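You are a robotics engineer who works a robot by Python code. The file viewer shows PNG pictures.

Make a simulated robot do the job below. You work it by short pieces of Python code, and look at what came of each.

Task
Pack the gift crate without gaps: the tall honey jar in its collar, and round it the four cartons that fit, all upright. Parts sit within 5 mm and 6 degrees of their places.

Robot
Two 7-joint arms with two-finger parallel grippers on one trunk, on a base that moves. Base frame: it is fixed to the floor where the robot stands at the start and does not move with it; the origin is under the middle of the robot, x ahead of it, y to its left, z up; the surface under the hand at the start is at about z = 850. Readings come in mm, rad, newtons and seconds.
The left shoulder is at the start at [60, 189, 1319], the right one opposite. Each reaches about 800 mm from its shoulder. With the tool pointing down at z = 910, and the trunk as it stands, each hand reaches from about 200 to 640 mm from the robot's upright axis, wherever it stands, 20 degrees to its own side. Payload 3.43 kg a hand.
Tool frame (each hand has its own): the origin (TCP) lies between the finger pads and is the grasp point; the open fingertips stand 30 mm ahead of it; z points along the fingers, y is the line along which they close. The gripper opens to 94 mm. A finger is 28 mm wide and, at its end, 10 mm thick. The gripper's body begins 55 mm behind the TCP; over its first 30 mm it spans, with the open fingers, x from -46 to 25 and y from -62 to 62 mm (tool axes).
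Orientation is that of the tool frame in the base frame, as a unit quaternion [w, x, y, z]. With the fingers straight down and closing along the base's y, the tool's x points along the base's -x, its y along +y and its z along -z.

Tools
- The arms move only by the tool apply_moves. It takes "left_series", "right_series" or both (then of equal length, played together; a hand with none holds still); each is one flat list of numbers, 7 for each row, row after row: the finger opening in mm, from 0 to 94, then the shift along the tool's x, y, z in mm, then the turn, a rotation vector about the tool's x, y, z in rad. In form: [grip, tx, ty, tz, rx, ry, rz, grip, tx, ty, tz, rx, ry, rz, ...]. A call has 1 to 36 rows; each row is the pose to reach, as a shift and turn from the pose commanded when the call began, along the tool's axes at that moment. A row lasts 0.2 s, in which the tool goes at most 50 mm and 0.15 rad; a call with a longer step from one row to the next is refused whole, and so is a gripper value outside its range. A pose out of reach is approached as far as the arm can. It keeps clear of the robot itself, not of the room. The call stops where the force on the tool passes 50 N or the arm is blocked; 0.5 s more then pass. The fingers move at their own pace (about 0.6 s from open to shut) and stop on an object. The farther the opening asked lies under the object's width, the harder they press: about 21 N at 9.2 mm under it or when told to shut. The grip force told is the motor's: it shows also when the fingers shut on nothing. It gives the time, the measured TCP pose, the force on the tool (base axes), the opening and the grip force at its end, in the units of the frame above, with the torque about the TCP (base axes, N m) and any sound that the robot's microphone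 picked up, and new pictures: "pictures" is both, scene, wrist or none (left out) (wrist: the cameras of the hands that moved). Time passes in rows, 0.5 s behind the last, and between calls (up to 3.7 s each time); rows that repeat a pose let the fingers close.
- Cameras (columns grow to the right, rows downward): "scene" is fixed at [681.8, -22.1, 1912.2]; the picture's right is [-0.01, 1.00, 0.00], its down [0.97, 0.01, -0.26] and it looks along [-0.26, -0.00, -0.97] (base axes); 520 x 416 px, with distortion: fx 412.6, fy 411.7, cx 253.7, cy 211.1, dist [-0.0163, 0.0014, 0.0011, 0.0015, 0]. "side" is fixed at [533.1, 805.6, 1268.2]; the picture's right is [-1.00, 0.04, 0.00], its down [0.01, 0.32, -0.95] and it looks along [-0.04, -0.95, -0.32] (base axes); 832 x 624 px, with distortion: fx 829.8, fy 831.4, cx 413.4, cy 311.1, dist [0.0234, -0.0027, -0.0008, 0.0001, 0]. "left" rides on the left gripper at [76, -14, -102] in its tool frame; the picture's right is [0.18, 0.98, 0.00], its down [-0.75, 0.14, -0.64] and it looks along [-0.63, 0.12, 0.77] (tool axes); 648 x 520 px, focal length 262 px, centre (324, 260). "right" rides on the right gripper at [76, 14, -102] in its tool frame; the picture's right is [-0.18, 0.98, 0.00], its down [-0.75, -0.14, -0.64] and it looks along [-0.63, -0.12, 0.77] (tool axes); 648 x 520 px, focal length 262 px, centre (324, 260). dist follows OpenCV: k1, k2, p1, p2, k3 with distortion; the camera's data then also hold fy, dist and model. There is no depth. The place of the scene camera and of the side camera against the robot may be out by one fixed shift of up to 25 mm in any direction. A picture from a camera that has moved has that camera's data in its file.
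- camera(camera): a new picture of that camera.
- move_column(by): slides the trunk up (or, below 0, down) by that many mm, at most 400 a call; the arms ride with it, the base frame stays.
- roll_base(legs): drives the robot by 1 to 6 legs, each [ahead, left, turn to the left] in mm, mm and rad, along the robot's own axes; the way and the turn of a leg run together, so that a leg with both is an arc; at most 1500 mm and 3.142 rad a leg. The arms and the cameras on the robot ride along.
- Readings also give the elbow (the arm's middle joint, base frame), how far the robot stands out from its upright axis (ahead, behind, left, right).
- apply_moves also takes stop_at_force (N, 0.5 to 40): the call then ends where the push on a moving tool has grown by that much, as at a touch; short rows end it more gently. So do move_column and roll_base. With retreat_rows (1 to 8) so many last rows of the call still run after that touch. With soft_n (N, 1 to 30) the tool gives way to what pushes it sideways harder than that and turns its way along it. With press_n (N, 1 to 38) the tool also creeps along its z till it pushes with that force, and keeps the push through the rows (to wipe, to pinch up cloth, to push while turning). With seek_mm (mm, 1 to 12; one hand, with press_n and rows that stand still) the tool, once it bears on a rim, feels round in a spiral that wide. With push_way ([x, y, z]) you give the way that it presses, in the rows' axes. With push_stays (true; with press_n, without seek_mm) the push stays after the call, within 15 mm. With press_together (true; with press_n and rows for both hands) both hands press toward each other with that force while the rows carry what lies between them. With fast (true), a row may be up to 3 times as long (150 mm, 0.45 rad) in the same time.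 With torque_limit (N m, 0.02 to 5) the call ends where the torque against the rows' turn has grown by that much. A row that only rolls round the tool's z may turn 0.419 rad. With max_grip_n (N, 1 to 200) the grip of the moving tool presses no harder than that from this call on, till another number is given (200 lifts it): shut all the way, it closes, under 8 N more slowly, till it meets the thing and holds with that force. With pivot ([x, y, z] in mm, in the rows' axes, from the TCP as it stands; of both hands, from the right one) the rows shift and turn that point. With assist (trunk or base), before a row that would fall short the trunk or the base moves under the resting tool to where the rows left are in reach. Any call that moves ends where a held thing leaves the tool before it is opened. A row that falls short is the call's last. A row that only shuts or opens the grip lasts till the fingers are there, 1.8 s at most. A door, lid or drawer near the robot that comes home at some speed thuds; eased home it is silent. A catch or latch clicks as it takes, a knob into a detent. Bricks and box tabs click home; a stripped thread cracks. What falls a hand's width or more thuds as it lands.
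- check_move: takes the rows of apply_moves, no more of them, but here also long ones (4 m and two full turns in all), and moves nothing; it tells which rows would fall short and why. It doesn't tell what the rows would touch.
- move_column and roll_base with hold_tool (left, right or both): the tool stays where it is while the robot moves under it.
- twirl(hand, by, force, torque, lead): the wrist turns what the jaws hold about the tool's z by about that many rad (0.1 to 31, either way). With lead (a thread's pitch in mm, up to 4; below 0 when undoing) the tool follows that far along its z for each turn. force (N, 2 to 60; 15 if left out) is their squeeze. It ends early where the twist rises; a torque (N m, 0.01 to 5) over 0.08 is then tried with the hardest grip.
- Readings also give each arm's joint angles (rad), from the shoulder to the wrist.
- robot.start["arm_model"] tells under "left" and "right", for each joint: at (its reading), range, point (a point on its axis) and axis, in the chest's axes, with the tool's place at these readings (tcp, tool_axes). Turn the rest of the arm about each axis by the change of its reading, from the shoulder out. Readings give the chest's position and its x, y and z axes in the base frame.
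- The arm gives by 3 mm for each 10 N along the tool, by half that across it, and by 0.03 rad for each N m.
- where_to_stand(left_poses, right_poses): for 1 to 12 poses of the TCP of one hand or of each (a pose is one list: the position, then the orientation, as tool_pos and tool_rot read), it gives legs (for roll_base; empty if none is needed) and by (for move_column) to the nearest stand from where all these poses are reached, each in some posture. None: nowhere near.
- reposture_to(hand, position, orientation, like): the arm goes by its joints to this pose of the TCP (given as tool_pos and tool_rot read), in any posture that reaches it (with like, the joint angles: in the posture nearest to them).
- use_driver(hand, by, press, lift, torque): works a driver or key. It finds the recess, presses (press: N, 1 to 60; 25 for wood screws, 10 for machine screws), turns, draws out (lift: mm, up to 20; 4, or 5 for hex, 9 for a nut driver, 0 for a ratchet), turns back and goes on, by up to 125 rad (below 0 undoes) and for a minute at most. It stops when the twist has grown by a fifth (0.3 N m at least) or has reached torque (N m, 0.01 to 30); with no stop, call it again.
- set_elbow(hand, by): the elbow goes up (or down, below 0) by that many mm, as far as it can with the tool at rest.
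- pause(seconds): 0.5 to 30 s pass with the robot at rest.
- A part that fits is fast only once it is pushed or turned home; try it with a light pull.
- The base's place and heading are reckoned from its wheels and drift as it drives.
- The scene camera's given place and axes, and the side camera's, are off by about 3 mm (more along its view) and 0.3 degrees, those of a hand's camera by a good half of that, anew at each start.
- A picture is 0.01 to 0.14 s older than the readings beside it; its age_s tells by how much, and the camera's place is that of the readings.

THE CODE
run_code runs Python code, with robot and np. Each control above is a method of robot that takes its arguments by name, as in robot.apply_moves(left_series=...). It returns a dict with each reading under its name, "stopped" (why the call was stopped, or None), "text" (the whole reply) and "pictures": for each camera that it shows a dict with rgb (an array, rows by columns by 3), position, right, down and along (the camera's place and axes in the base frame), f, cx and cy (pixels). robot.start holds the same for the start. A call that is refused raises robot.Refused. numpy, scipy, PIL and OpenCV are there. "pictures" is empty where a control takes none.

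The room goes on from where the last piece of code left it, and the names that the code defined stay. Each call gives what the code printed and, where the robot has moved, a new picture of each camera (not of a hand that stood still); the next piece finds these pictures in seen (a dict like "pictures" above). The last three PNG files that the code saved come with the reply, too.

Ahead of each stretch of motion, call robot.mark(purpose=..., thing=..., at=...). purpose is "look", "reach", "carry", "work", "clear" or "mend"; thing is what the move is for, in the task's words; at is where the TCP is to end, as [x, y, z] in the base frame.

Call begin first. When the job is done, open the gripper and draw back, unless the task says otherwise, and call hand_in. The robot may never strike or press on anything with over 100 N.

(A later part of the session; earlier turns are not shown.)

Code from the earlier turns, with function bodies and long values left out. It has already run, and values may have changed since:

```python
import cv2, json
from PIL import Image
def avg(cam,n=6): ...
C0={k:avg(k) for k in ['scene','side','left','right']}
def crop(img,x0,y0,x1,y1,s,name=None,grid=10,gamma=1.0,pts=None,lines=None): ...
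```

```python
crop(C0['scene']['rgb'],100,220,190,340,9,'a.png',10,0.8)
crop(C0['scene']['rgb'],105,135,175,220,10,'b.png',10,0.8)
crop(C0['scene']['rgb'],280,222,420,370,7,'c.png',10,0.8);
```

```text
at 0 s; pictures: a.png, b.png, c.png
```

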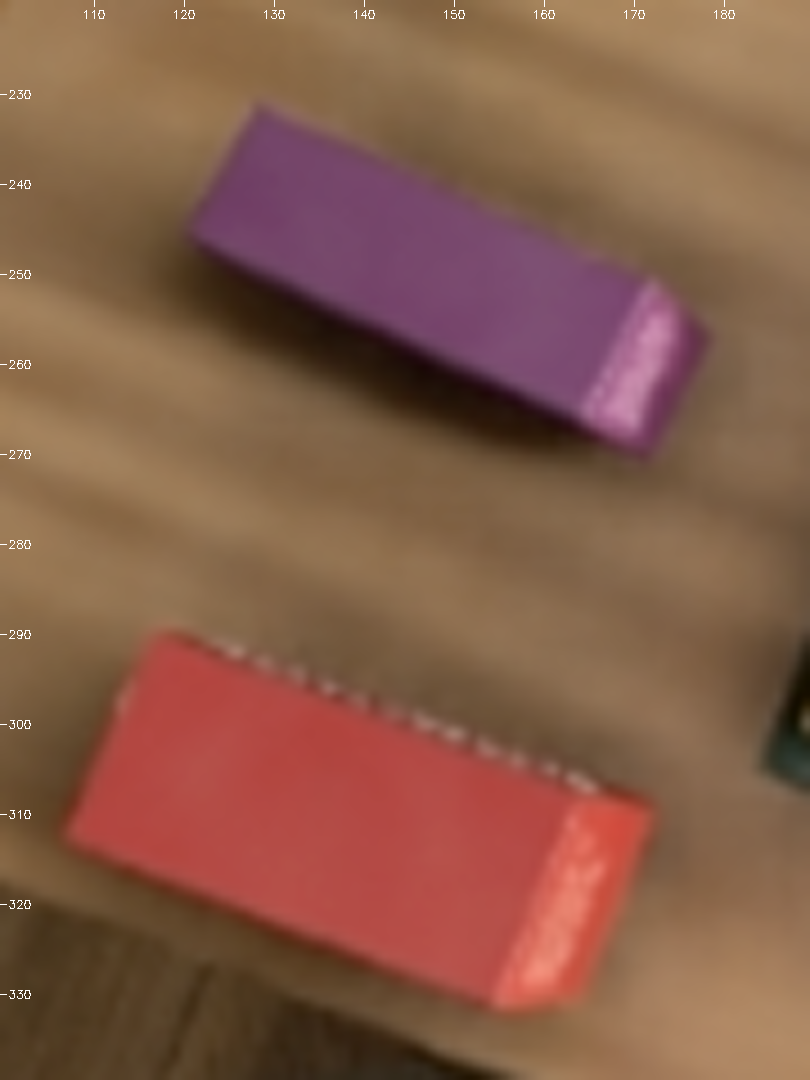

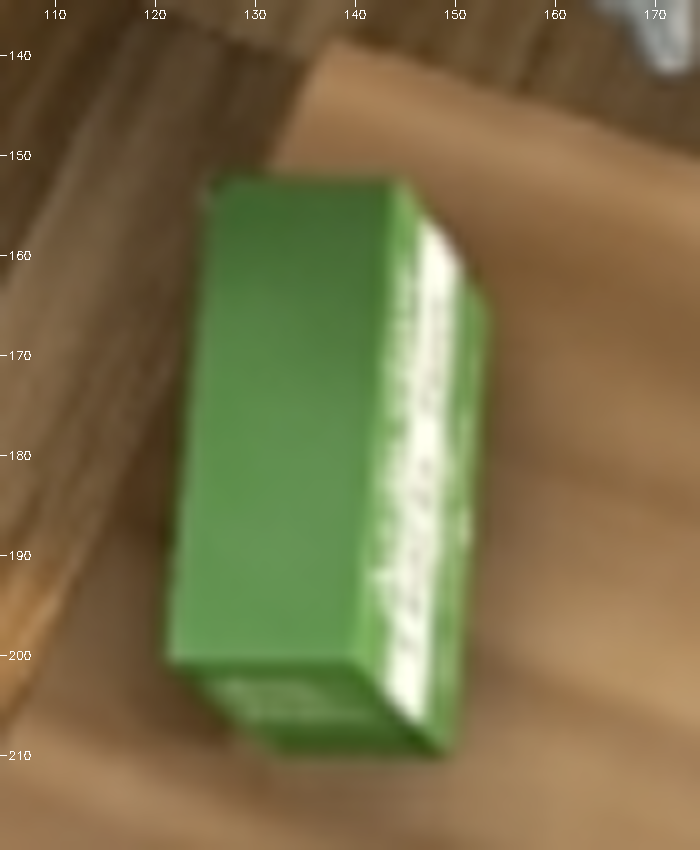

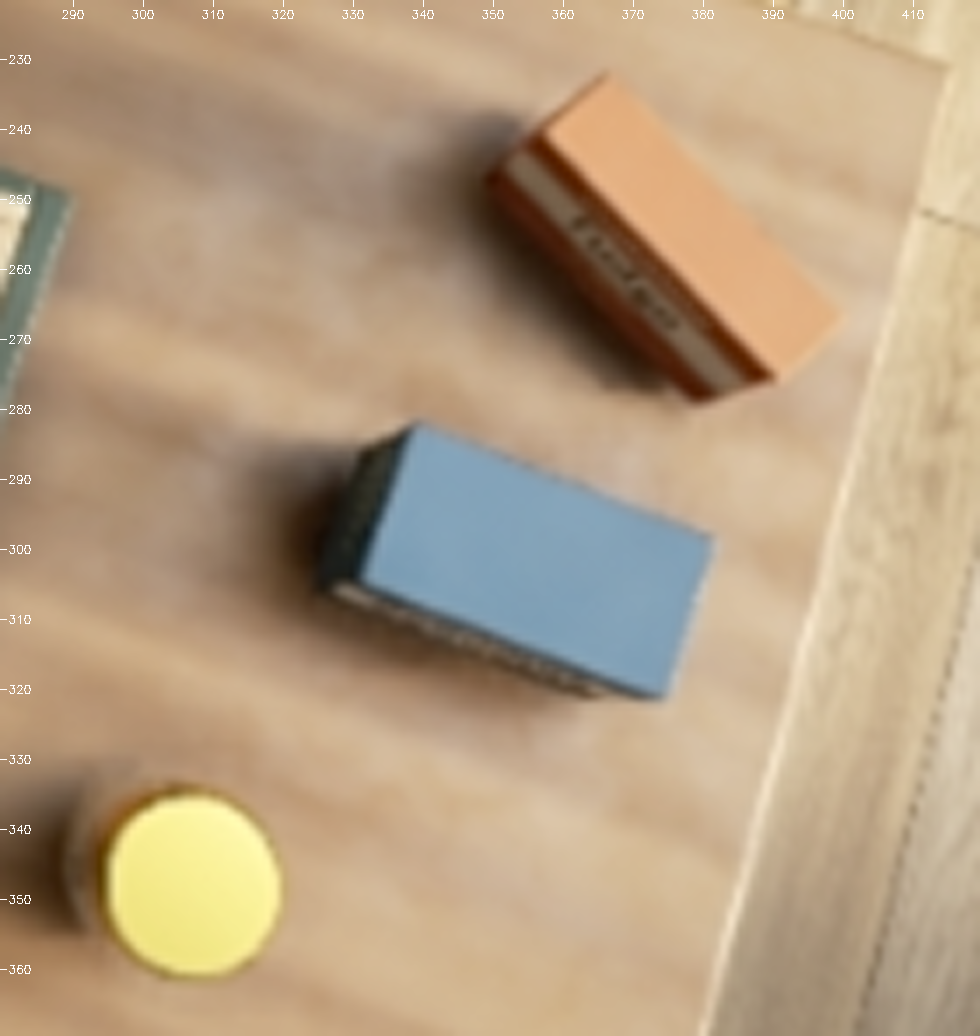

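```python
from scipy.optimize import least_squares
from scipy.spatial.transform import Rotation as Rot
OBS=[]
def add(obj,cam,cr,d):
    x0,y0,s=cr
    for k,(X,Y) in d.items():
        OBS.append((obj,cam,k,np.array([x0+(X+0.5)/s-0.5,y0+(Y+0.5)/s-0.5])))
T,B=1,0
add('purple','scene',(100,220,9),{(-1,1,T):(258,101),(-1,-1,T):(188,232),(1,-1,T):(580,411),(1,1,T):(650,277),(1,1,B):(711,334),(1,-1,B):(649,463)})
add('purple','side',(235,250,4),{(1,-1,T):(503,172),(1,1,T):(613,183),(-1,1,T):(745,90),(-1,-1,T):(648,82),(-1,1,B):(745,326)})
add('purple','left',(0,105,6),{(1,1,T):(379,472),(1,-1,T):(376,608),(1,1,B):(634,340),(1,-1,B):(620,455),(-1,1,B):(80,58)})
add('purple','right',(120,100,4),{(1,1,B):(756,614),(1,1,T):(747,749)})
add('red','scene',(100,220,9),{(-1,1,T):(156,630),(-1,-1,T):(63,840),(1,-1,T):(492,1008),(1,1,T):(575,795),(1,1,B):(657,803),(1,-1,B):(582,998)})
add('red','side',(235,250,4),{(1,-1,T):(52,144),(1,1,T):(207,156),(-1,1,T):(350,63),(-1,-1,T):(210,54),(1,-1,B):(70,421),(-1,1,B):(359,318)})
add('red','left',(0,105,6),{(1,1,T):(538,930),(1,-1,T):(540,1063),(-1,-1,T):(25,900),(1,1,B):(746,739),(1,-1,B):(736,860)})
add('green','scene',(105,135,10),{(-1,-1,T):(212,177),(-1,1,T):(397,177),(1,1,T):(352,660),(1,-1,T):(166,660),(1,1,B):(455,757),(1,-1,B):(278,755),(-1,1,B):(492,310)})
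add('green','side',(235,250,4),{(1,1,T):(966,96),(-1,1,T):(1327,94),(-1,-1,T):(1300,58),(1,-1,T):(950,60),(1,1,B):(957,349),(-1,1,B):(1314,345)})
add('green','right',(120,100,4),{(-1,-1,T):(51,179),(-1,1,T):(212,146),(-1,1,B):(333,64),(1,1,B):(486,410)})
add('blue','scene',(280,222,7),{(-1,1,T):(417,421),(1,1,T):(715,538),(1,-1,T):(664,699),(-1,-1,T):(361,580)})
add('blue','side',(110,340,3),{(1,-1,T):(220,407),(1,1,T):(418,444),(-1,1,T):(601,263),(-1,-1,T):(428,236),(1,-1,B):(253,743),(1,1,B):(442,787),(-1,1,B):(615,570)})
add('blue','left',(260,170,6),{(-1,1,T):(456,581),(1,1,T):(743,714),(-1,-1,T):(358,695),(-1,1,B):(445,385),(1,1,B):(692,509),(-1,-1,B):(359,487)})
add('blue','right',(500,175,6),{(-1,1,T):(343,690),(1,1,T):(681,738),(1,-1,T):(518,865),(-1,-1,T):(279,752),(-1,1,B):(133,462),(1,1,B):(418,505)})
add('orange','scene',(280,222,7),{(-1,1,T):(610,71),(-1,-1,T):(543,131),(1,-1,T):(778,380),(1,1,T):(845,317),(-1,-1,B):(482,180),(1,-1,B):(698,405)})
add('orange','side',(110,340,3),{(1,-1,T):(625,514),(1,1,T):(712,567),(-1,1,T):(1047,396),(-1,-1,T):(962,352),(-1,1,B):(1042,710)})
add('orange','left',(260,170,6),{(-1,-1,B):(678,133),(-1,1,B):(778,79),(-1,-1,T):(733,300),(-1,1,T):(856,240)})
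add('orange','right',(500,175,6),{(-1,-1,B):(429,152),(-1,1,B):(563,65),(-1,-1,T):(738,351)})
add('outer','scene',(175,215,8),{(-1,1,T):(342,102),(1,1,T):(875,289),(1,-1,T):(670,892),(-1,-1,T):(116,686)})
add('inner','scene',(175,215,8),{(1,1,T):(833,310),(1,-1,T):(648,848)})
add('outer','side',(200,320,4),{(1,-1,T):(125,281),(1,1,T):(808,367),(-1,1,T):(980,126),(-1,-1,T):(393,63)})
add('inner','side',(200,320,4),{(1,-1,T):(173,271),(1,1,T):(782,352),(-1,1,T):(944,132),(-1,-1,T):(412,76),(-1,-1,B):(416,207)})
add('outer','left',(120,100,5),{(-1,1,T):(135,199),(1,1,T):(746,491),(1,-1,T):(560,879),(-1,-1,T):(74,698)})
add('inner','left',(120,100,5),{(-1,1,T):(160,243),(1,1,T):(700,501),(1,-1,T):(546,851),(-1,-1,T):(104,688),(-1,-1,B):(168,625)})
add('outer','right',(120,100,4),{(-1,1,T):(974,527)})
add('inner','right',(120,100,4),{(-1,1,T):(993,547)})
add('collar','scene',(175,215,8),{(-1,1,T):(452,372),(1,1,T):(668,447),(1,-1,T):(592,677),(-1,-1,T):(372,595)})
add('collar','side',(200,320,4),{(-1,1,T):(704,241),(-1,1,B):(704,318),(-1,-1,T):(472,213)})
add('collar','right',(120,100,4),{(-1,1,T):(1063,640),(-1,1,B):(1057,608),(-1,-1,B):(1015,718)})
add('collar','left',(120,100,5),{(-1,1,B):(371,436),(-1,1,T):(346,466)})

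def camR(c):
    M=np.array([c['right'],c['down'],c['along']],float); U,_,V=np.linalg.svd(M); return U@V
def proj(c,X,d=None):
    X=np.atleast_2d(X); R=camR(c); p=np.array(c['position'],float)
    if d is not None:
        p=p+R.T@d[:3]; R=Rot.from_rotvec(d[3:6]).as_matrix()@R
    q=(X-p)@R.T; x=q[:,0]/q[:,2]; y=q[:,1]/q[:,2]
    if 'dist' in c:
        k1,k2,p1,p2,k3=c['dist']; r2=x*x+y*y; k=1+k1*r2+k2*r2**2+k3*r2**3
        x,y=x*k+2*p1*x*y+p2*(r2+2*x*x), y*k+p1*(r2+2*y*y)+2*p2*x*y
    return np.c_[c['f']*x+c['cx'],c.get('fy',c['f'])*y+c['cy']]+PO
PO=-0.5
names=['purple','red','green','blue','orange']
init={'zt':[850],'purple':[520,-290,1.15,115,38,90],'red':[650,-300,1.2,115,55,90],'green':[340,-320,0,125,48,90],'blue':[630,220,1.2,105,55,90],'orange':[520,270,0.8,115,32,90],
 'crate':[580,-60,1.22,165,180,8,905,858],'collar':[3,-8,72,72,880],'scene':[0]*6,'side':[0]*6,'left':[0]*6,'right':[0]*6,'shift':[0]*3}
def pack(D): return np.concatenate([np.array(v,float) for v in D.values()])
def unpack(x,D):
    o={};i=0
    for k,v in D.items(): o[k]=x[i:i+len(v)]; i+=len(v)
    return o
def uv(a): return np.array([np.cos(a),np.sin(a),0]),np.array([-np.sin(a),np.cos(a),0])
def corner(D,obj,k):
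    su,sv,t=k
    if obj in names:
        cx,cy,a,L,W,H=D[obj]; u,v=uv(a)
        return np.array([cx,cy,D['zt'][0]+t*H])+u*su*L/2+v*sv*W/2
    cx,cy,a,L,W,th,zt,zf=D['crate']; u,v=uv(a)
    if obj=='outer': return np.array([cx,cy,zt if t else D['zt'][0]])+u*su*(L/2+th)+v*sv*(W/2+th)
    if obj=='inner': return np.array([cx,cy,zt if t else zf])+u*su*(L/2)+v*sv*(W/2)
    cu,cv_,l,w,zc=D['collar']
    return np.array([cx,cy,zc if t else zf])+u*(cu+su*l/2)+v*(cv_+sv*w/2)
def prior(D):
    r=[]
    for c in ['scene','side']:
        r+=list((D[c][:3]-camR(C0[c])@D['shift'])/np.array([2.5,2.5,4]))+list(D[c][3:]/0.004)
    r+=list(D['shift']/15)
    for c in ['left','right']: r+=list(D[c][:3]/1.5)+list(D[c][3:]/0.0025)
    return r
def res(x):
    D=unpack(x,init); r=[]
    for obj,cam,k,p in OBS: r+=list((proj(C0[cam],corner(D,obj,k),D[cam])[0]-p)/0.45)
    return np.array(r+prior(D))
np.set_printoptions(precision=3,suppress=True,linewidth=160)
for PO in [0,-0.5]:
    s=least_squares(res,pack(init),loss='soft_l1',x_scale='jac'); D=unpack(s.x,init)
    sd=unpack(np.sqrt(np.diag(np.linalg.inv(s.jac.T@s.jac))),init)
    print(PO,s.cost)
    for k in D: print(k,D[k],'+-',sd[k].round(2))
r=res(s.x)[:2*len(OBS)].reshape(-1,2)*0.45
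print(np.sqrt((r**2).mean()))
for o,e in zip(OBS,r):
    if np.linalg.norm(e)>1: print(o[:3],e)
```

```text
0 108.40958639569871
zt [846.943] +- [2.43]
purple [ 527.866 -288.292    1.156  119.162   39.217   89.379] +- [1.83 1.93 0.   0.79 0.61 0.65]
red [ 672.278 -299.865    1.238  119.969   55.34    97.313] +- [2.4  2.05 0.01 0.92 0.58 0.69]
green [ 346.834 -333.905    0.001  127.511   46.919   93.411] +- [1.36 2.16 0.   0.8  0.65 0.71]
blue [646.999 205.211   1.204 102.721  54.892  98.707] +- [2.27 1.78 0.   0.64 0.45 0.62]
orange [535.868 263.804   0.73  111.152  31.313  94.804] +- [1.85 1.92 0.   0.7  0.37 0.64]
crate [585.329 -70.83    1.243 156.58  171.635   9.209 898.813 854.259] +- [1.98 1.36 0.   0.94 0.98 0.27 2.2  2.43]
collar [  8.639  -8.041  71.78   72.332 878.073] +- [0.54 0.39 1.03 0.73 2.32]
scene [-3.68   8.769  1.146  0.001  0.003 -0.004] +- [3.54 2.94 3.75 0.   0.   0.  ]
side [-7.973  5.5    7.707 -0.002  0.001  0.001] +- [2.26 2.03 4.31 0.   0.   0.  ]
left [-0.368  0.032 -0.335 -0.001 -0.001 -0.001] +- [1.3  1.23 1.16 0.   0.   0.  ]
right [ 0.443 -0.164  0.146  0.002  0.     0.001] +- [1.34 1.23 1.15 0.   0.   0.  ]
shift [ 7.682 -3.944 -6.081] +- [2.99 4.   2.97]
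-0.5 108.75632603576847
zt [847.734] +- [2.42]
purple [ 528.116 -287.432    1.156  119.199   39.196   89.348] +- [1.84 1.93 0.   0.79 0.61 0.65]
red [ 672.495 -298.937    1.238  120.012   55.308   97.284] +- [2.41 2.05 0.01 0.92 0.58 0.69]
green [ 347.143 -333.068    0.002  127.55    46.901   93.366] +- [1.35 2.17 0.   0.8  0.65 0.71]
blue [647.216 205.89    1.204 102.663  54.852  98.6  ] +- [2.28 1.78 0.   0.64 0.45 0.62]
orange [536.133 264.36    0.73  111.128  31.293  94.655] +- [1.86 1.92 0.   0.7  0.37 0.64]
crate [585.563 -70.004   1.243 156.542 171.543   9.232 899.572 855.084] +- [1.99 1.36 0.   0.94 0.99 0.27 2.19 2.42]
collar [  8.659  -8.032  71.707  72.301 878.872] +- [0.53 0.39 1.03 0.72 2.32]
scene [-3.226  8.602  0.669  0.     0.004 -0.004] +- [3.7  2.91 3.77 0.   0.   0.  ]
side [-8.253  5.174  7.094 -0.003  0.001  0.001] +- [2.27 2.02 4.35 0.   0.   0.  ]
left [-0.397  0.034 -0.221 -0.001 -0.    -0.001] +- [1.31 1.23 1.15 0.   0.   0.  ]
right [ 0.437 -0.172  0.037  0.001 -0.     0.001] +- [1.34 1.22 1.14 0.   0.   0.  ]
shift [ 7.813 -3.498 -5.558] +- [3.   4.11 2.97]
1.0916949252364312
('purple', 'side', (-1, -1, 1)) [-0.988 -0.627]
('blue', 'right', (-1, -1, 1)) [-12.213  11.536]
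('outer', 'left', (1, 1, 1)) [-1.073 -0.028]
('inner', 'left', (-1, 1, 1)) [1.144 0.886]
at 0 s; pictures: none, as the robot has not moved
```

```python
OBS=[o for o in OBS if not (o[0]=='blue' and o[1]=='right' and o[2]==(-1,-1,1))]
PO=-0.5
s=least_squares(res,pack(init),loss='soft_l1',x_scale='jac'); D=unpack(s.x,init)
def ray(c,px,d=None):
    R=camR(c); p=np.array(c['position'],float)
    if d is not None:
        p=p+R.T@d[:3]; R=Rot.from_rotvec(d[3:6]).as_matrix()@R
    K=np.array([[c['f'],0,c['cx']+PO],[0,c.get('fy',c['f']),c['cy']+PO],[0,0,1]])
    n=cv2.undistortPoints(np.array([[px]],float),K,np.array(c.get('dist',np.zeros(5)),float))[0,0]
    v=R.T@np.array([n[0],n[1],1]); return p,v/np.linalg.norm(v)
def onz(c,px,z,d=None):
    p,v=ray(c,px,d); return p+v*(z-p[2])/v[2]
for px in [(137,139),(415,231),(63,303),(369,415)]: print('table',onz(C0['scene'],px,848,D['scene']))
for z in (0,40):
  for px in [(277,55),(240,60),(277,68),(452,87),(448,98),(520,110)]: print('foot',onz(C0['right'],px,z,D['right']))
for z in (100,200,300): print('base',onz(C0['right'],(330,31),z,D['right']),onz(C0['right'],(420,8),z,D['right']),onz(C0['scene'],(305,192),z,D['scene']),onz(C0['scene'],(262,137),z,D['scene']))
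for z in (960,970,980): print('jar',onz(C0['scene'],(307.3,348),z,D['scene']),onz(C0['side'],(156.5,364.5),z,D['side']))
crop(C0['right']['rgb'],200,0,560,130,3,'a.png',20,0.6)
crop(C0['scene']['rgb'],130,0,420,210,4,'b.png',20,0.6)
crop(C0['side']['rgb'],470,0,832,624,2,'c.png',40,0.6);
```

```text
table [ 204.212 -361.105  848.   ]
table [460.375 392.128 848.   ]
table [ 655.847 -511.872  848.   ]
table [905.474 244.811 848.   ]
foot [ 247.646 -318.766    0.   ]
foot [ 236.336 -459.515    0.   ]
foot [ 285.227 -330.332    0.   ]
foot [471.239 332.369   0.   ]
foot [507.247 321.144   0.   ]
foot [606.847 620.022   0.   ]
foot [ 247.299 -312.993   40.   ]
foot [ 236.355 -449.179   40.   ]
foot [ 283.662 -324.184   40.   ]
foot [463.644 317.034  40.   ]
foot [498.484 306.173  40.   ]
foot [594.855 595.362  40.   ]
base [ 219.195 -116.173  100.   ] [217.541 169.64  100.   ] [120.369 198.254 100.   ] [-152.894   -0.556  100.   ]
base [ 220.76  -118.334  200.   ] [219.252 142.274 200.   ] [151.857 185.897 200.   ] [-106.305   -1.925  200.   ]
base [ 222.325 -120.494  300.   ] [220.963 114.907 300.   ] [183.344 173.541 300.   ] [-59.716  -3.295 300.   ]
jar [749.194  89.382 960.   ] [757.364  56.496 960.   ]
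jar [748.572  88.174 970.   ] [750.191  81.182 970.   ]
jar [747.95   86.966 980.   ] [743.017 105.869 980.   ]
at 0 s; pictures: a.png, b.png, c.png
```

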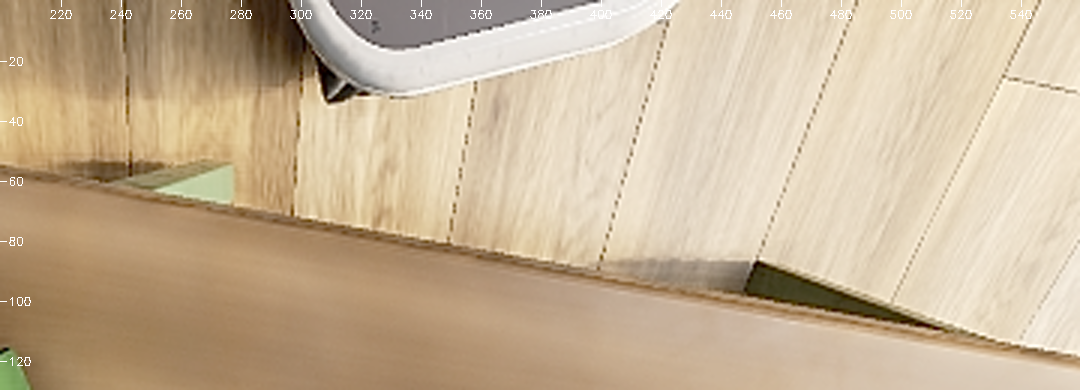

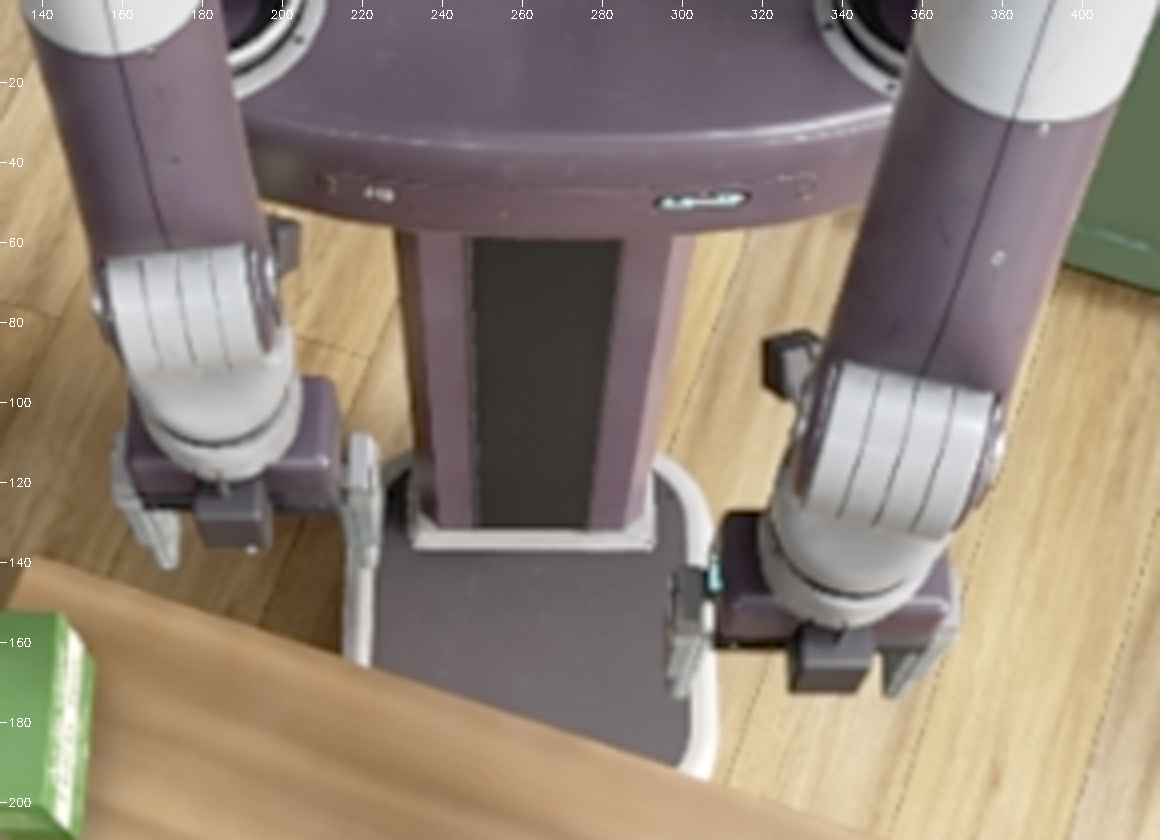

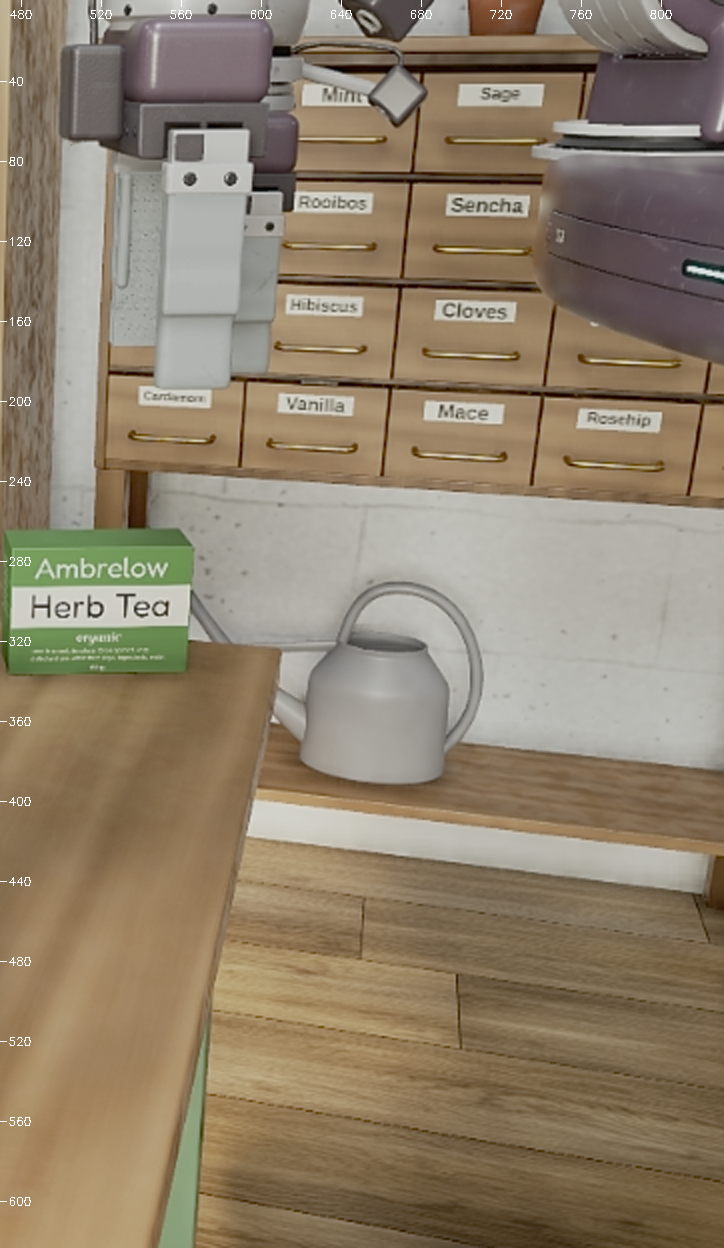

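```python
from scipy.ndimage import map_coordinates, gaussian_filter
init2={k:list(v) for k,v in D.items()}
init2['jar']=[748.4,87.9,125,27.5]   # x,y,H,lid r
init2['hole']=[31.5]
D=unpack(pack(init2),init2)
def boxes_of(D,present):
    bs=[]
    for n in present:
        if n in names:
            cx,cy,a,L,W,H=D[n]; bs.append((np.array([cx,cy,D['zt'][0]+H/2]),a,np.array([L,W,H])/2))
    cx,cy,a,L,W,th,zt,zf=D['crate']; u,v=uv(a); c=np.array([cx,cy,(zt+D['zt'][0])/2]); h=(zt-D['zt'][0])/2
    for s_ in (-1,1):
        bs.append((c+u*s_*(L+th)/2,a,np.array([th/2,W/2+th,h]))); bs.append((c+v*s_*(W+th)/2,a,np.array([L/2+th,th/2,h])))
    cu,cv_,l,w,zc=D['collar']; bs.append((np.array([cx,cy,(zc+zf)/2])+u*cu+v*cv_,a,np.array([l,w,zc-zf])/2))
    return bs
def visible(p,X,bs,shrink=0.4):
    vis=np.ones(len(X),bool)
    for c,a,h in bs:
        R=Rot.from_euler('z',a).as_matrix(); o=(p-c)@R; d=(X-p)@R; d[np.abs(d)<1e-9]=1e-9
        t1=(-(h-shrink)-o)/d; t2=((h-shrink)-o)/d
        tn=np.minimum(t1,t2).max(1); tf=np.maximum(t1,t2).min(1)
        vis&=~((tn<tf)&(tn<1)&(tf>0))
    return vis
RING=[(-1,-1),(1,-1),(1,1),(-1,1)]
def edge_list(present):
    E=[]
    for n in list(present)+['outer','inner','collar']:
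        if n=='jar': continue
        for i in range(4):
            a,b=RING[i],RING[(i+1)%4]
            E.append((n,a+(1,),b+(1,)))
            if n!='outer': E.append((n,a+(0,),b+(0,))); E.append((n,a+(0,),a+(1,)))
    return E
def find_edge(img,p,n,t,rng=2.0,hw=1.5):
    ss=np.arange(-rng-1,rng+1.01,0.125); ts=np.arange(-hw,hw+0.01,0.5)
    pts=p[None,None]+ss[:,None,None]*n+ts[None,:,None]*t
    prof=np.stack([map_coordinates(img[c],[pts[...,1],pts[...,0]],order=3,prefilter=False,mode='nearest').mean(1) for c in range(3)],1)
    g=np.linalg.norm(prof[8:]-prof[:-8],axis=1); sg=ss[4:-4]
    i=np.argmax(g*np.exp(-0.5*(sg/(rng*1.2))**2))
    while 0<i<len(g)-1 and (g[i+1]>g[i] or g[i-1]>g[i]): i+= 1 if g[i+1]>g[i] else -1
    if i==0 or i==len(g)-1 or abs(sg[i])>rng: return None
    den=g[i-1]-2*g[i]+g[i+1]; o=0.5*(g[i-1]-g[i+1])/den if den<0 else 0
    return sg[i]+o*0.125,g[i]
from scipy.ndimage import spline_filter
def prep(c):
    if 'pre' not in c: c['pre']=[spline_filter(gaussian_filter(c['rgb'][...,k].astype(float),0.5)) for k in range(3)]
    return c['pre']
def polymask(shape,polys):
    m=np.zeros(shape[:2],np.uint8)
    for p in polys: cv2.fillPoly(m,[np.array(p,np.int32)],1)
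    return cv2.dilate(m,np.ones((9,9),np.uint8))>0
MASK={'left':polymask((520,648),[[(0,520),(0,505),(105,362),(80,325),(110,275),(135,260),(188,198),(222,172),(240,175),(241,222),(232,250),(220,283),(416,308),(398,245),(413,207),(428,208),(445,238),(465,248),(505,308),(528,312),(528,345),(550,392),(612,520)]]),
      'right':polymask((520,648),[[(25,520),(105,400),(108,380),(126,340),(138,310),(150,305),(192,238),(208,232),(222,206),(236,206),(252,243),(246,275),(236,306),(431,281),(416,245),(408,215),(409,174),(430,172),(445,194),(462,197),(520,260),(548,285),(566,326),(548,360),(648,505),(648,520)]])}
def measure(c,d,D,present,mask=None,rng=2.0,thr=8,step=4,extra=[],Tf=None):
    img=prep(c); bs=boxes_of(D,present)+extra; H,W=c['rgb'].shape[:2]; out=[]
    Tf=Tf or (lambda X:X)
    for n,ka,kb in edge_list(present):
        A,B_=corner(D,n,ka),corner(D,n,kb)
        if min(((np.array([A,B_])-c['position'])@camR(c)[2]))<15: continue
        pa,pb=proj(c,Tf(np.array([A,B_])),d); Lp=np.linalg.norm(pb-pa)
        if Lp<9: continue
        m=int(min(40,max(1,(Lp-6)/step))); ts=(3+(np.arange(m)+0.5)/m*(Lp-6))/Lp
        X=A+ts[:,None]*(B_-A); vis=visible(np.array(c['position']),X,bs); pp=proj(c,Tf(X),d)
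        t=(pb-pa)/Lp; nn=np.array([-t[1],t[0]]); rows=[]
        for ti,p,vv in zip(ts,pp,vis):
            if not vv or not(4<p[0]<W-5 and 4<p[1]<H-5): continue
            if mask is not None and mask[int(p[1]),int(p[0])]: continue
            e=find_edge(img,p,nn,t,rng)
            if e and e[1]>thr: rows.append((ti,*(p+nn*e[0]),e[1]))
        if rows: out.append((n,ka,kb,nn,np.array(rows)))
    return out
def circ(D,n,th):
    if n=='jar': c=np.array([D['jar'][0],D['jar'][1],D['zt'][0]+D['jar'][2]]); r=D['jar'][3]
    else:
        cx,cy,a=D['crate'][:3]; u,v=uv(a); c=np.array([cx,cy,D['collar'][4]])+u*D['collar'][0]+v*D['collar'][1]; r=D['hole'][0]
    return c+r*np.c_[np.cos(th),np.sin(th),0*th]
def measure_c(c,d,D,n,rng=2.0,thr=8,mask=None,Tf=None,bs=None):
    Tf=Tf or (lambda X:X); H,W=c['rgb'].shape[:2]
    th=np.linspace(0,2*np.pi,32,endpoint=False); p=proj(c,Tf(circ(D,n,th)),d); q=proj(c,Tf(circ(D,n,th+0.01)),d); rows=[]
    vis=visible(np.array(c['position']),circ(D,n,th),bs) if bs else np.ones(32,bool)
    for a,pi,qi,vv in zip(th,p,q,vis):
        if not vv or not(4<pi[0]<W-5 and 4<pi[1]<H-5): continue
        if mask is not None and mask[int(pi[1]),int(pi[0])]: continue
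        t=(qi-pi)/np.linalg.norm(qi-pi); nn=np.array([-t[1],t[0]]); e=find_edge(prep(c),pi,nn,t,rng,0.5)
        if e and e[1]>thr: rows.append((a,*(pi+nn*e[0]),*nn))
    return n,np.array(rows)
for it in range(2):
    M={k:measure(C0[k],D[k],D,names,MASK.get(k),rng=1.5) for k in C0}
    MC=[(k,)+measure_c(C0[k],D[k],D,n,mask=MASK.get(k)) for k,n in [('scene','jar'),('side','jar'),('side','hole'),('right','hole')]]
    def res2(x):
        Dd=unpack(x,init2); r=[]
        for k in M:
            for n,ka,kb,nn,rows in M[k]:
                A,B_=corner(Dd,n,ka),corner(Dd,n,kb)
                r.append((proj(C0[k],A+rows[:,:1]*(B_-A),Dd[k])-rows[:,1:3])@nn/(0.5 if k=='scene' else 0.3))
        for k,n,rows in MC: r.append(((proj(C0[k],circ(Dd,n,rows[:,0]),Dd[k])-rows[:,1:3])*rows[:,3:5]).sum(1)/0.4)
        return np.concatenate(r+[np.array(prior(Dd))*2])
    s=least_squares(res2,pack(D),loss='soft_l1',x_scale='jac',max_nfev=12); D=unpack(s.x,init2)
print(len(s.fun),np.median(np.abs(s.fun)))
for k in D: print(k,D[k])
def Rdown(psi): return Rot.from_euler('z',psi).as_matrix()@np.diag([-1.,1,-1])
def quat(R): q=Rot.from_matrix(R).as_quat(); return [q[3],q[0],q[1],q[2]]
def pose(p,psi): return [float(a) for a in list(p)+quat(Rdown(psi))]
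print(robot.where_to_stand(left_poses=[pose([748,88,980],-0.33),pose([748,88,1110],-0.33),pose([536,264,932],0.73),pose([647,206,932],1.2),pose([630,-20,940],-0.33),pose([540,-30,940],1.24)],
  right_poses=[pose([347,-333,932],0),pose([347,-333,1050],0),pose([528,-287,932],1.156),pose([550,-115,940],-0.33),pose([640,-105,940],1.24)])['text'])
```

```text
2074 0.4476996277198648
zt [848.659]
purple [ 527.447 -287.512    1.158  118.91    39.605   88.972]
red [ 671.685 -298.269    1.236  119.215   56.336   97.029]
green [ 346.674 -332.703    0.003  127.48    46.468   93.988]
blue [646.773 205.467   1.206 103.187  55.475  99.017]
orange [535.658 263.641   0.731 110.917  32.092  94.594]
crate [584.727 -69.558   1.241 157.616 172.769   8.454 901.023 855.951]
collar [  7.677  -8.502  71.875  71.687 879.619]
scene [-1.999  9.539  1.396 -0.001  0.004 -0.004]
side [-8.258  3.022  6.726 -0.002  0.     0.002]
left [ 0.306  1.448  0.1   -0.004  0.001 -0.001]
right [-0.582 -0.912 -0.074  0.003 -0.002  0.001]
shift [ 8.399 -2.541 -4.033]
jar [747.332  87.353 126.413  26.098]
hole [31.297]
legs: [[225.0, 0.0, 0.0], [0.0, 0.0, -0.262]]
by: 0.0
at 0 s; pictures: scene, side
```

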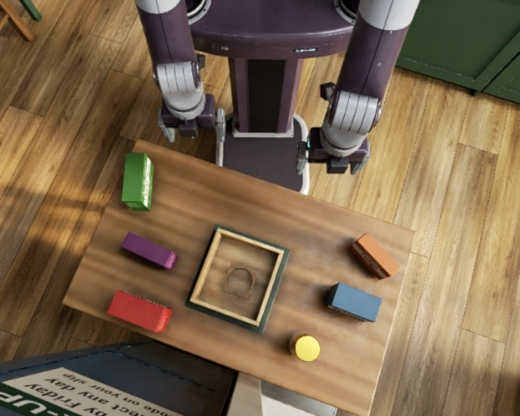

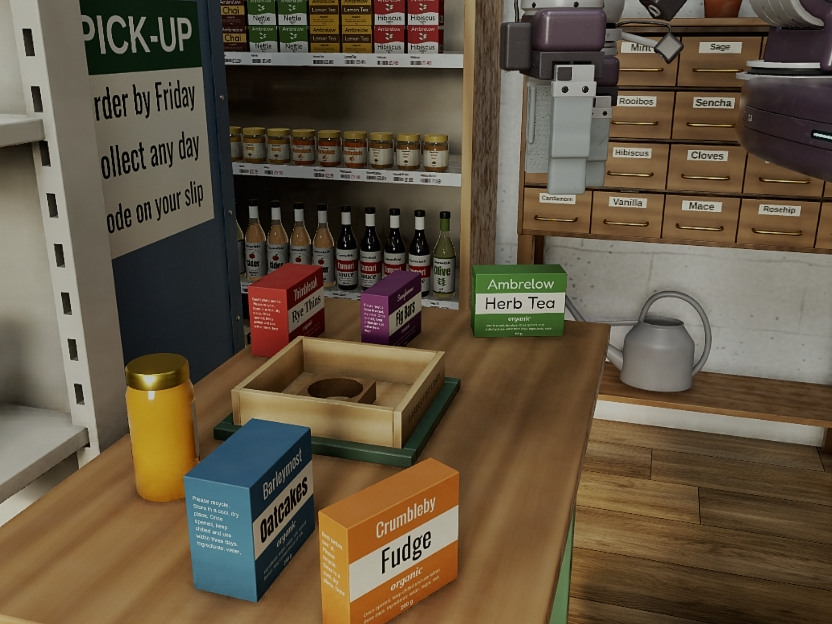

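```python
AM=robot.start['arm_model']
def fk(h,q):
    m=AM[h]; Tm=np.eye(4)
    for i in range(7):
        ax=np.array(m['axis'][i]); ax=ax/np.linalg.norm(ax); R=Rot.from_rotvec(ax*(q[i]-m['at'][i])).as_matrix(); p=np.array(m['point'][i])
        A=np.eye(4); A[:3,:3]=R; A[:3,3]=p-R@p; Tm=Tm@A
    return Tm[:3,:3]@np.array(m['tcp'])+Tm[:3,3], Tm[:3,:3]@np.array(m['tool_axes']).T
def ik(h,p,psi,base,zc=1318.8):
    Rb=Rot.from_euler('z',base[2]).as_matrix(); pl=Rb.T@(np.array(p)-[base[0],base[1],zc]); Rl=Rb.T@Rdown(psi)
    rg=np.array(AM[h]['range']); q0=np.array(AM[h]['at'])
    def f(q):
        a,R=fk(h,q); return np.r_[a-pl,200*Rot.from_matrix(R.T@Rl).as_rotvec(),0.3*(q-q0)]
    s=least_squares(f,q0,bounds=(rg[:,0]+0.03,rg[:,1]-0.03)); return np.linalg.norm(s.fun[:6]),s.x
tg=[('left',[748,88,980],-0.33),('left',[748,88,1110],-0.33),('left',[536,264,932],0.73),('left',[647,206,932],1.2),('left',[630,-20,940],-0.33),('left',[540,-30,940],1.24),('left',[595,-65,990],-0.33),('left',[595,-65,1110],-0.33),
('right',[360,-333,932],0),('right',[360,-333,1060],0),('right',[528,-287,932],1.156),('right',[560,-120,940],-0.33),('right',[640,-105,940],1.24)]
for base in [(225,0,-0.262),(215,20,-0.33),(240,10,-0.33)]:
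    print(base)
    for h,p,a in tg:
        e,q=ik(h,p,a,base); print('  ',h,p,round(e,1),q.round(2))
```

```text
(225, 0, -0.262)
   left [748, 88, 980] 0.0 [ 0.07  1.04  0.16  1.58 -0.    0.36 -0.14]
   left [748, 88, 1110] 0.0 [ 0.07  0.73  0.09  1.73 -0.    0.59 -0.14]
   left [536, 264, 932] 0.0 [ 0.7   0.86  0.61  2.    0.   -0.33  0.29]
   left [647, 206, 932] 0.0 [ 0.38  0.88  0.55  1.71  0.42 -0.    0.66]
   left [630, -20, 940] 0.0 [-0.3   1.    0.31  1.74  0.    0.08  0.23]
   left [540, -30, 940] 0.0 [-0.49  0.91  0.45  1.91 -0.   -0.12  2.  ]
   left [595, -65, 990] 0.0 [-0.46  0.85  0.3   1.85  0.    0.15  0.39]
   left [595, -65, 1110] 0.0 [-0.46  0.54  0.19  2.    0.    0.4   0.39]
   right [360, -333, 932] 0.0 [ 0.56  0.72  0.88  1.95  0.   -0.41 -0.82]
   right [360, -333, 1060] 0.0 [ 0.55  0.25  0.7   2.33  0.   -0.13 -0.82]
   right [528, -287, 932] 0.0 [ 0.03  0.8   0.7   1.64 -0.79 -0.   -0.66]
   right [560, -120, 940] 0.0 [-0.49  0.9   0.49  1.7   0.01  0.06  0.55]
   right [640, -105, 940] 0.0 [-0.49  1.07  0.32  1.44  0.    0.31 -1.02]
(215, 20, -0.33)
   left [748, 88, 980] 0.0 [ 0.11  1.04  0.16  1.58 -0.    0.37 -0.11]
   left [748, 88, 1110] 0.0 [ 0.11  0.73  0.09  1.72 -0.    0.59 -0.11]
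   left [536, 264, 932] 0.0 [ 0.72  0.85  0.63  2.01  0.   -0.35  0.34]
   left [647, 206, 932] 0.0 [ 0.41  0.86  0.59  1.69  0.44 -0.    0.68]
   left [630, -20, 940] 0.0 [-0.26  1.01  0.3   1.73  0.    0.1   0.26]
   left [540, -30, 940] 0.0 [-0.46  0.92  0.43  1.9  -0.   -0.1   2.03]
   left [595, -65, 990] 0.0 [-0.42  0.87  0.28  1.82  0.    0.17  0.42]
   left [595, -65, 1110] 0.0 [-0.42  0.56  0.18  1.98  0.    0.42  0.42]
   right [360, -333, 932] 0.0 [ 0.47  0.75  0.79  1.91  0.   -0.32 -0.8 ]
   right [360, -333, 1060] 0.0 [ 0.47  0.31  0.62  2.26  0.01 -0.06 -0.81]
   right [528, -287, 932] 0.0 [ 0.    0.92  0.5   1.67  0.    0.05 -1.49]
   right [560, -120, 940] 0.0 [-0.49  0.93  0.45  1.64  0.01  0.12  0.49]
   right [640, -105, 940] 0.0 [-0.5   1.12  0.27  1.37  0.    0.38 -1.08]
(240, 10, -0.33)
   left [748, 88, 980] 0.0 [ 0.12  0.98  0.21  1.67 -0.    0.28 -0.12]
   left [748, 88, 1110] 0.0 [ 0.12  0.66  0.13  1.83 -0.    0.52 -0.12]
   left [536, 264, 932] 0.0 [ 0.81  0.83  0.69  2.03  0.   -0.41  0.24]
   left [647, 206, 932] 0.0 [ 0.45  0.93  0.45  1.88  0.01 -0.12  1.07]
   left [630, -20, 940] 0.0 [-0.28  0.97  0.35  1.8   0.01  0.02  0.26]
   left [540, -30, 940] 0.0 [-0.5   0.88  0.49  1.95 -0.   -0.18  2.07]
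   left [595, -65, 990] 0.0 [-0.45  0.82  0.33  1.9   0.    0.09  0.44]
   left [595, -65, 1110] 0.0 [-0.45  0.5   0.21  2.07  0.    0.36  0.45]
   right [360, -333, 932] 0.0 [ 0.53  0.73  0.86  1.94  0.   -0.39 -0.86]
   right [360, -333, 1060] 0.0 [ 0.53  0.26  0.69  2.31  0.   -0.12 -0.86]
   right [528, -287, 932] 0.0 [-0.    0.81  0.68  1.65 -0.81 -0.   -0.68]
   right [560, -120, 940] 0.0 [-0.53  0.9   0.49  1.71  0.02  0.04  0.52]
   right [640, -105, 940] 0.0 [-0.53  1.06  0.32  1.46  0.    0.3  -1.04]
at 0 s; pictures: none, as the robot has not moved
```

```python
robot.mark(purpose='reach',thing='gift crate and cartons',at=[633,-12,1174])
r=robot.roll_base(legs=[[214,50,-0.326]])
print(r['text']); LAST=r
```

```text
time: 2.4
left_tool_pos: [625.6, -11.7, 1174.4]
left_tool_rot: [-0.001, 0.165, 0.986, -0.001]
left_wrist_force: [0.1, 0.0, -0.4]
left_moment: [0.0, 0.0, 0.0]
left_opening: 93.9
left_finger_force: 0.1
left_joint angles: [-0.234, 0.398, 0.113, 2.047, 0.0, 0.585, 0.234]
left_elbow: [476.0, 86.8, 1588.2]
right_tool_pos: [459.6, -233.4, 1131.6]
right_tool_rot: [0.0, 0.165, 0.986, 0.0]
right_wrist_force: [0.2, 0.5, 0.2]
right_moment: [-0.01, -0.03, 0.01]
right_opening: 93.7
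right_finger_force: 0.0
right_joint angles: [-0.131, 0.162, 0.436, 2.253, 0.0, 0.291, 0.131]
right_elbow: [347.1, -209.0, 1588.4]
trunk travel left (down, up): [-891.0, 99.0]
robot x, y, heading: [211.8, 16.0, -0.331]
stands out: [449.0, 245.0, 268.0, 262.0]
chest position: [214.9, 14.4, 1317.7]
chest axes: [[0.9455, -0.3256, -0.0013], [0.3256, 0.9455, 0.0001], [0.0012, -0.0005, 1.0]]
at 2 s; pictures: scene, right, left, side
```

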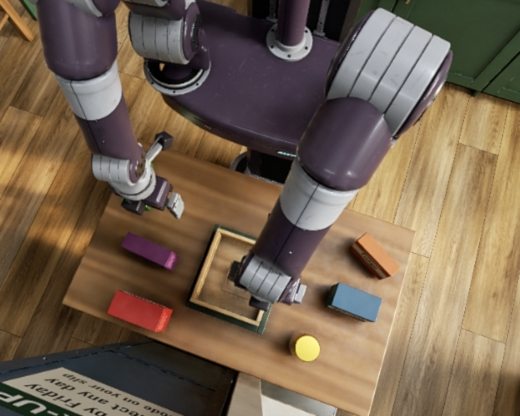

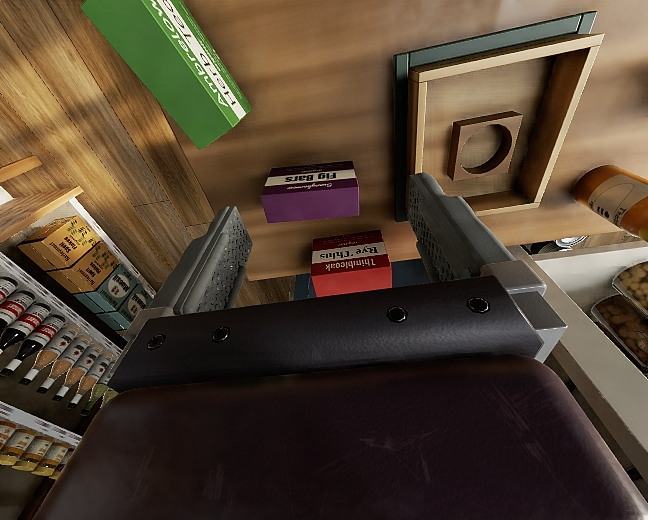

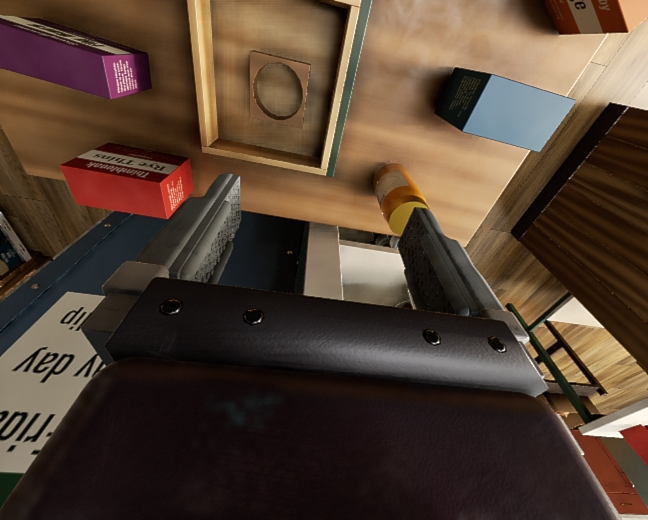

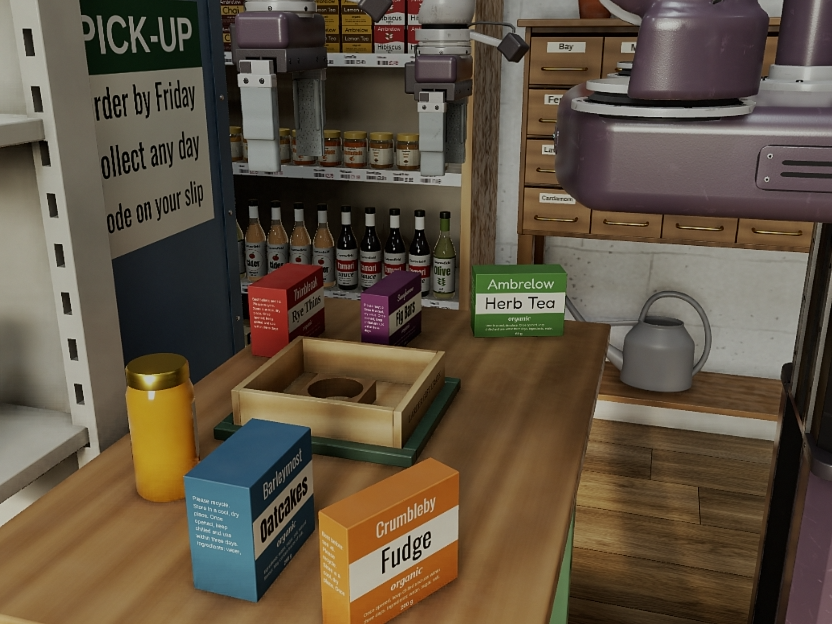

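```python
V=[]
def addview(cam,c,present,old=False,mask=None):
    v=dict(cam=cam,c=c,present=list(present),old=old,mask=mask,id='v%d'%len(V)); V.append(v)
    if cam in('left','right'): D[v['id']]=np.zeros(6)
    return v
D={k:np.array(v) for k,v in D.items()}; D['drift']=np.zeros(3)
ALL=names+['jar']
for k in C0: addview(k,C0[k],ALL,True,MASK.get(k))
for k in ('left','right'): addview(k,avg(k,4),ALL,False,MASK[k])
def TfOf(v,D):
    if not v['old']: return lambda X:X
    R=Rot.from_euler('z',D['drift'][2]).as_matrix(); c=np.array([212,16,0.]); t=np.array([D['drift'][0],D['drift'][1],0])
    return lambda X:(X-c)@R.T+c+t
def dOf(v,D): return D[v['cam']]+(D[v['id']] if v['id'] in D else 0)
def meas(v,rng=1.5):
    d=dOf(v,D); Tf=TfOf(v,D); ex=[]
    if 'jar' in v['present']: ex=[(np.array([D['jar'][0],D['jar'][1],D['zt'][0]+63]),0,np.array([30,30,64.]))]
    ex2=ex+v.get('extra',[])
    v['M']=measure(v['c'],d,D,v['present'],v['mask'],rng=rng,Tf=Tf,extra=ex2)
    v['MC']=[]
    bs=boxes_of(D,v['present'])+v.get('extra',[])
    for n in ['jar','hole']:
        if n=='jar' and 'jar' not in v['present']: continue
        if ((circ(D,n,np.zeros(1))-v['c']['position'])@camR(v['c'])[2])[0]<40: continue
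        if n=='hole' and v['cam']=='scene': continue
        m=measure_c(v['c'],d,D,n,rng=rng,mask=v['mask'],Tf=Tf,bs=bs)
        if len(m[1])>5: v['MC'].append(m)
    if v['M']:
        v['ia']=np.concatenate([[CI[(n,ka)]]*len(rows) for n,ka,kb,nn,rows in v['M']]); v['ib']=np.concatenate([[CI[(n,kb)]]*len(rows) for n,ka,kb,nn,rows in v['M']])
        v['nn']=np.concatenate([[nn]*len(rows) for n,ka,kb,nn,rows in v['M']]); v['rows']=np.concatenate([m[4] for m in v['M']])
CK=[(n,a+(t,)) for n in names+['outer','inner','collar'] for a in RING for t in (0,1)]; CI={k:i for i,k in enumerate(CK)}
def vres(v,Dd,CC):
    d=dOf(v,Dd); Tf=TfOf(v,Dd); r=[]
    if v['M']:
        X=CC[v['ia']]+v['rows'][:,:1]*(CC[v['ib']]-CC[v['ia']])
        r.append(((proj(v['c'],Tf(X),d)-v['rows'][:,1:3])*v['nn']).sum(1))
    for n,rows in v['MC']: r.append(((proj(v['c'],Tf(circ(Dd,n,rows[:,0])),d)-rows[:,1:3])*rows[:,3:5]).sum(1))
    return np.concatenate(r) if r else np.zeros(0)
def bundle(free=None,nfev=15):
    global D
    free=free or list(D.keys()); F={k:D[k] for k in free}
    def f(x):
        Dd=dict(D); Dd.update(unpack(x,F)); CC=np.array([corner(Dd,*k) for k in CK])
        r=[vres(v,Dd,CC)/(0.5 if v['cam']=='scene' else 0.3) for v in V]
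        r=np.concatenate(r); r=np.sign(r)*np.sqrt(2*np.log1p(r*r/2))
        p=list(prior(Dd))+list(Dd['drift']/[8,8,0.02])
        for v in V:
            if v['id'] in Dd: p+=list(Dd[v['id']]/([0.3]*3+[0.0012]*3))
        return np.r_[r,np.array(p)*3]
    s=least_squares(f,pack(F),x_scale='jac',max_nfev=nfev); D.update(unpack(s.x,F)); return s
def report():
    CC=np.array([corner(D,*k) for k in CK])
    for v in V: e=vres(v,D,CC); print(v['id'],v['cam'],len(e),np.median(np.abs(e)).round(2) if len(e) else None,end=' | ')
    print()
    for k in D: print(k,D[k])
def overlay(v,name,box=None,s=2,gamma=0.8):
    d=dOf(v,D); Tf=TfOf(v,D); H,W=v['c']['rgb'].shape[:2]; box=box or (0,0,W,H); L=[]
    bs=boxes_of(D,v['present'])
    for n,ka,kb in edge_list(v['present']):
        A,B_=corner(D,n,ka),corner(D,n,kb); X=A+np.linspace(0,1,12)[:,None]*(B_-A)
        if ((X-v['c']['position'])@camR(v['c'])[2]).min()<15: continue
        vis=visible(np.array(v['c']['position']),X,bs); p=proj(v['c'],Tf(X),d)
        L+=[(p[i],p[i+1]) for i in range(0,11,2) if vis[i] and vis[i+1]]
    pts=np.concatenate([proj(v['c'],Tf(circ(D,n,np.linspace(0,6.28,16))),d) for n in ['hole']+(['jar'] if 'jar' in v['present'] else [])])
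    crop(v['c']['rgb'],*box,s,name,20,gamma,pts=np.clip(pts,-3000,3000),lines=L)
overlay(V[4],'a.png',(0,0,648,300)); overlay(V[5],'b.png',(0,0,648,320))
```

```text
at 2 s; pictures: a.png, b.png
```

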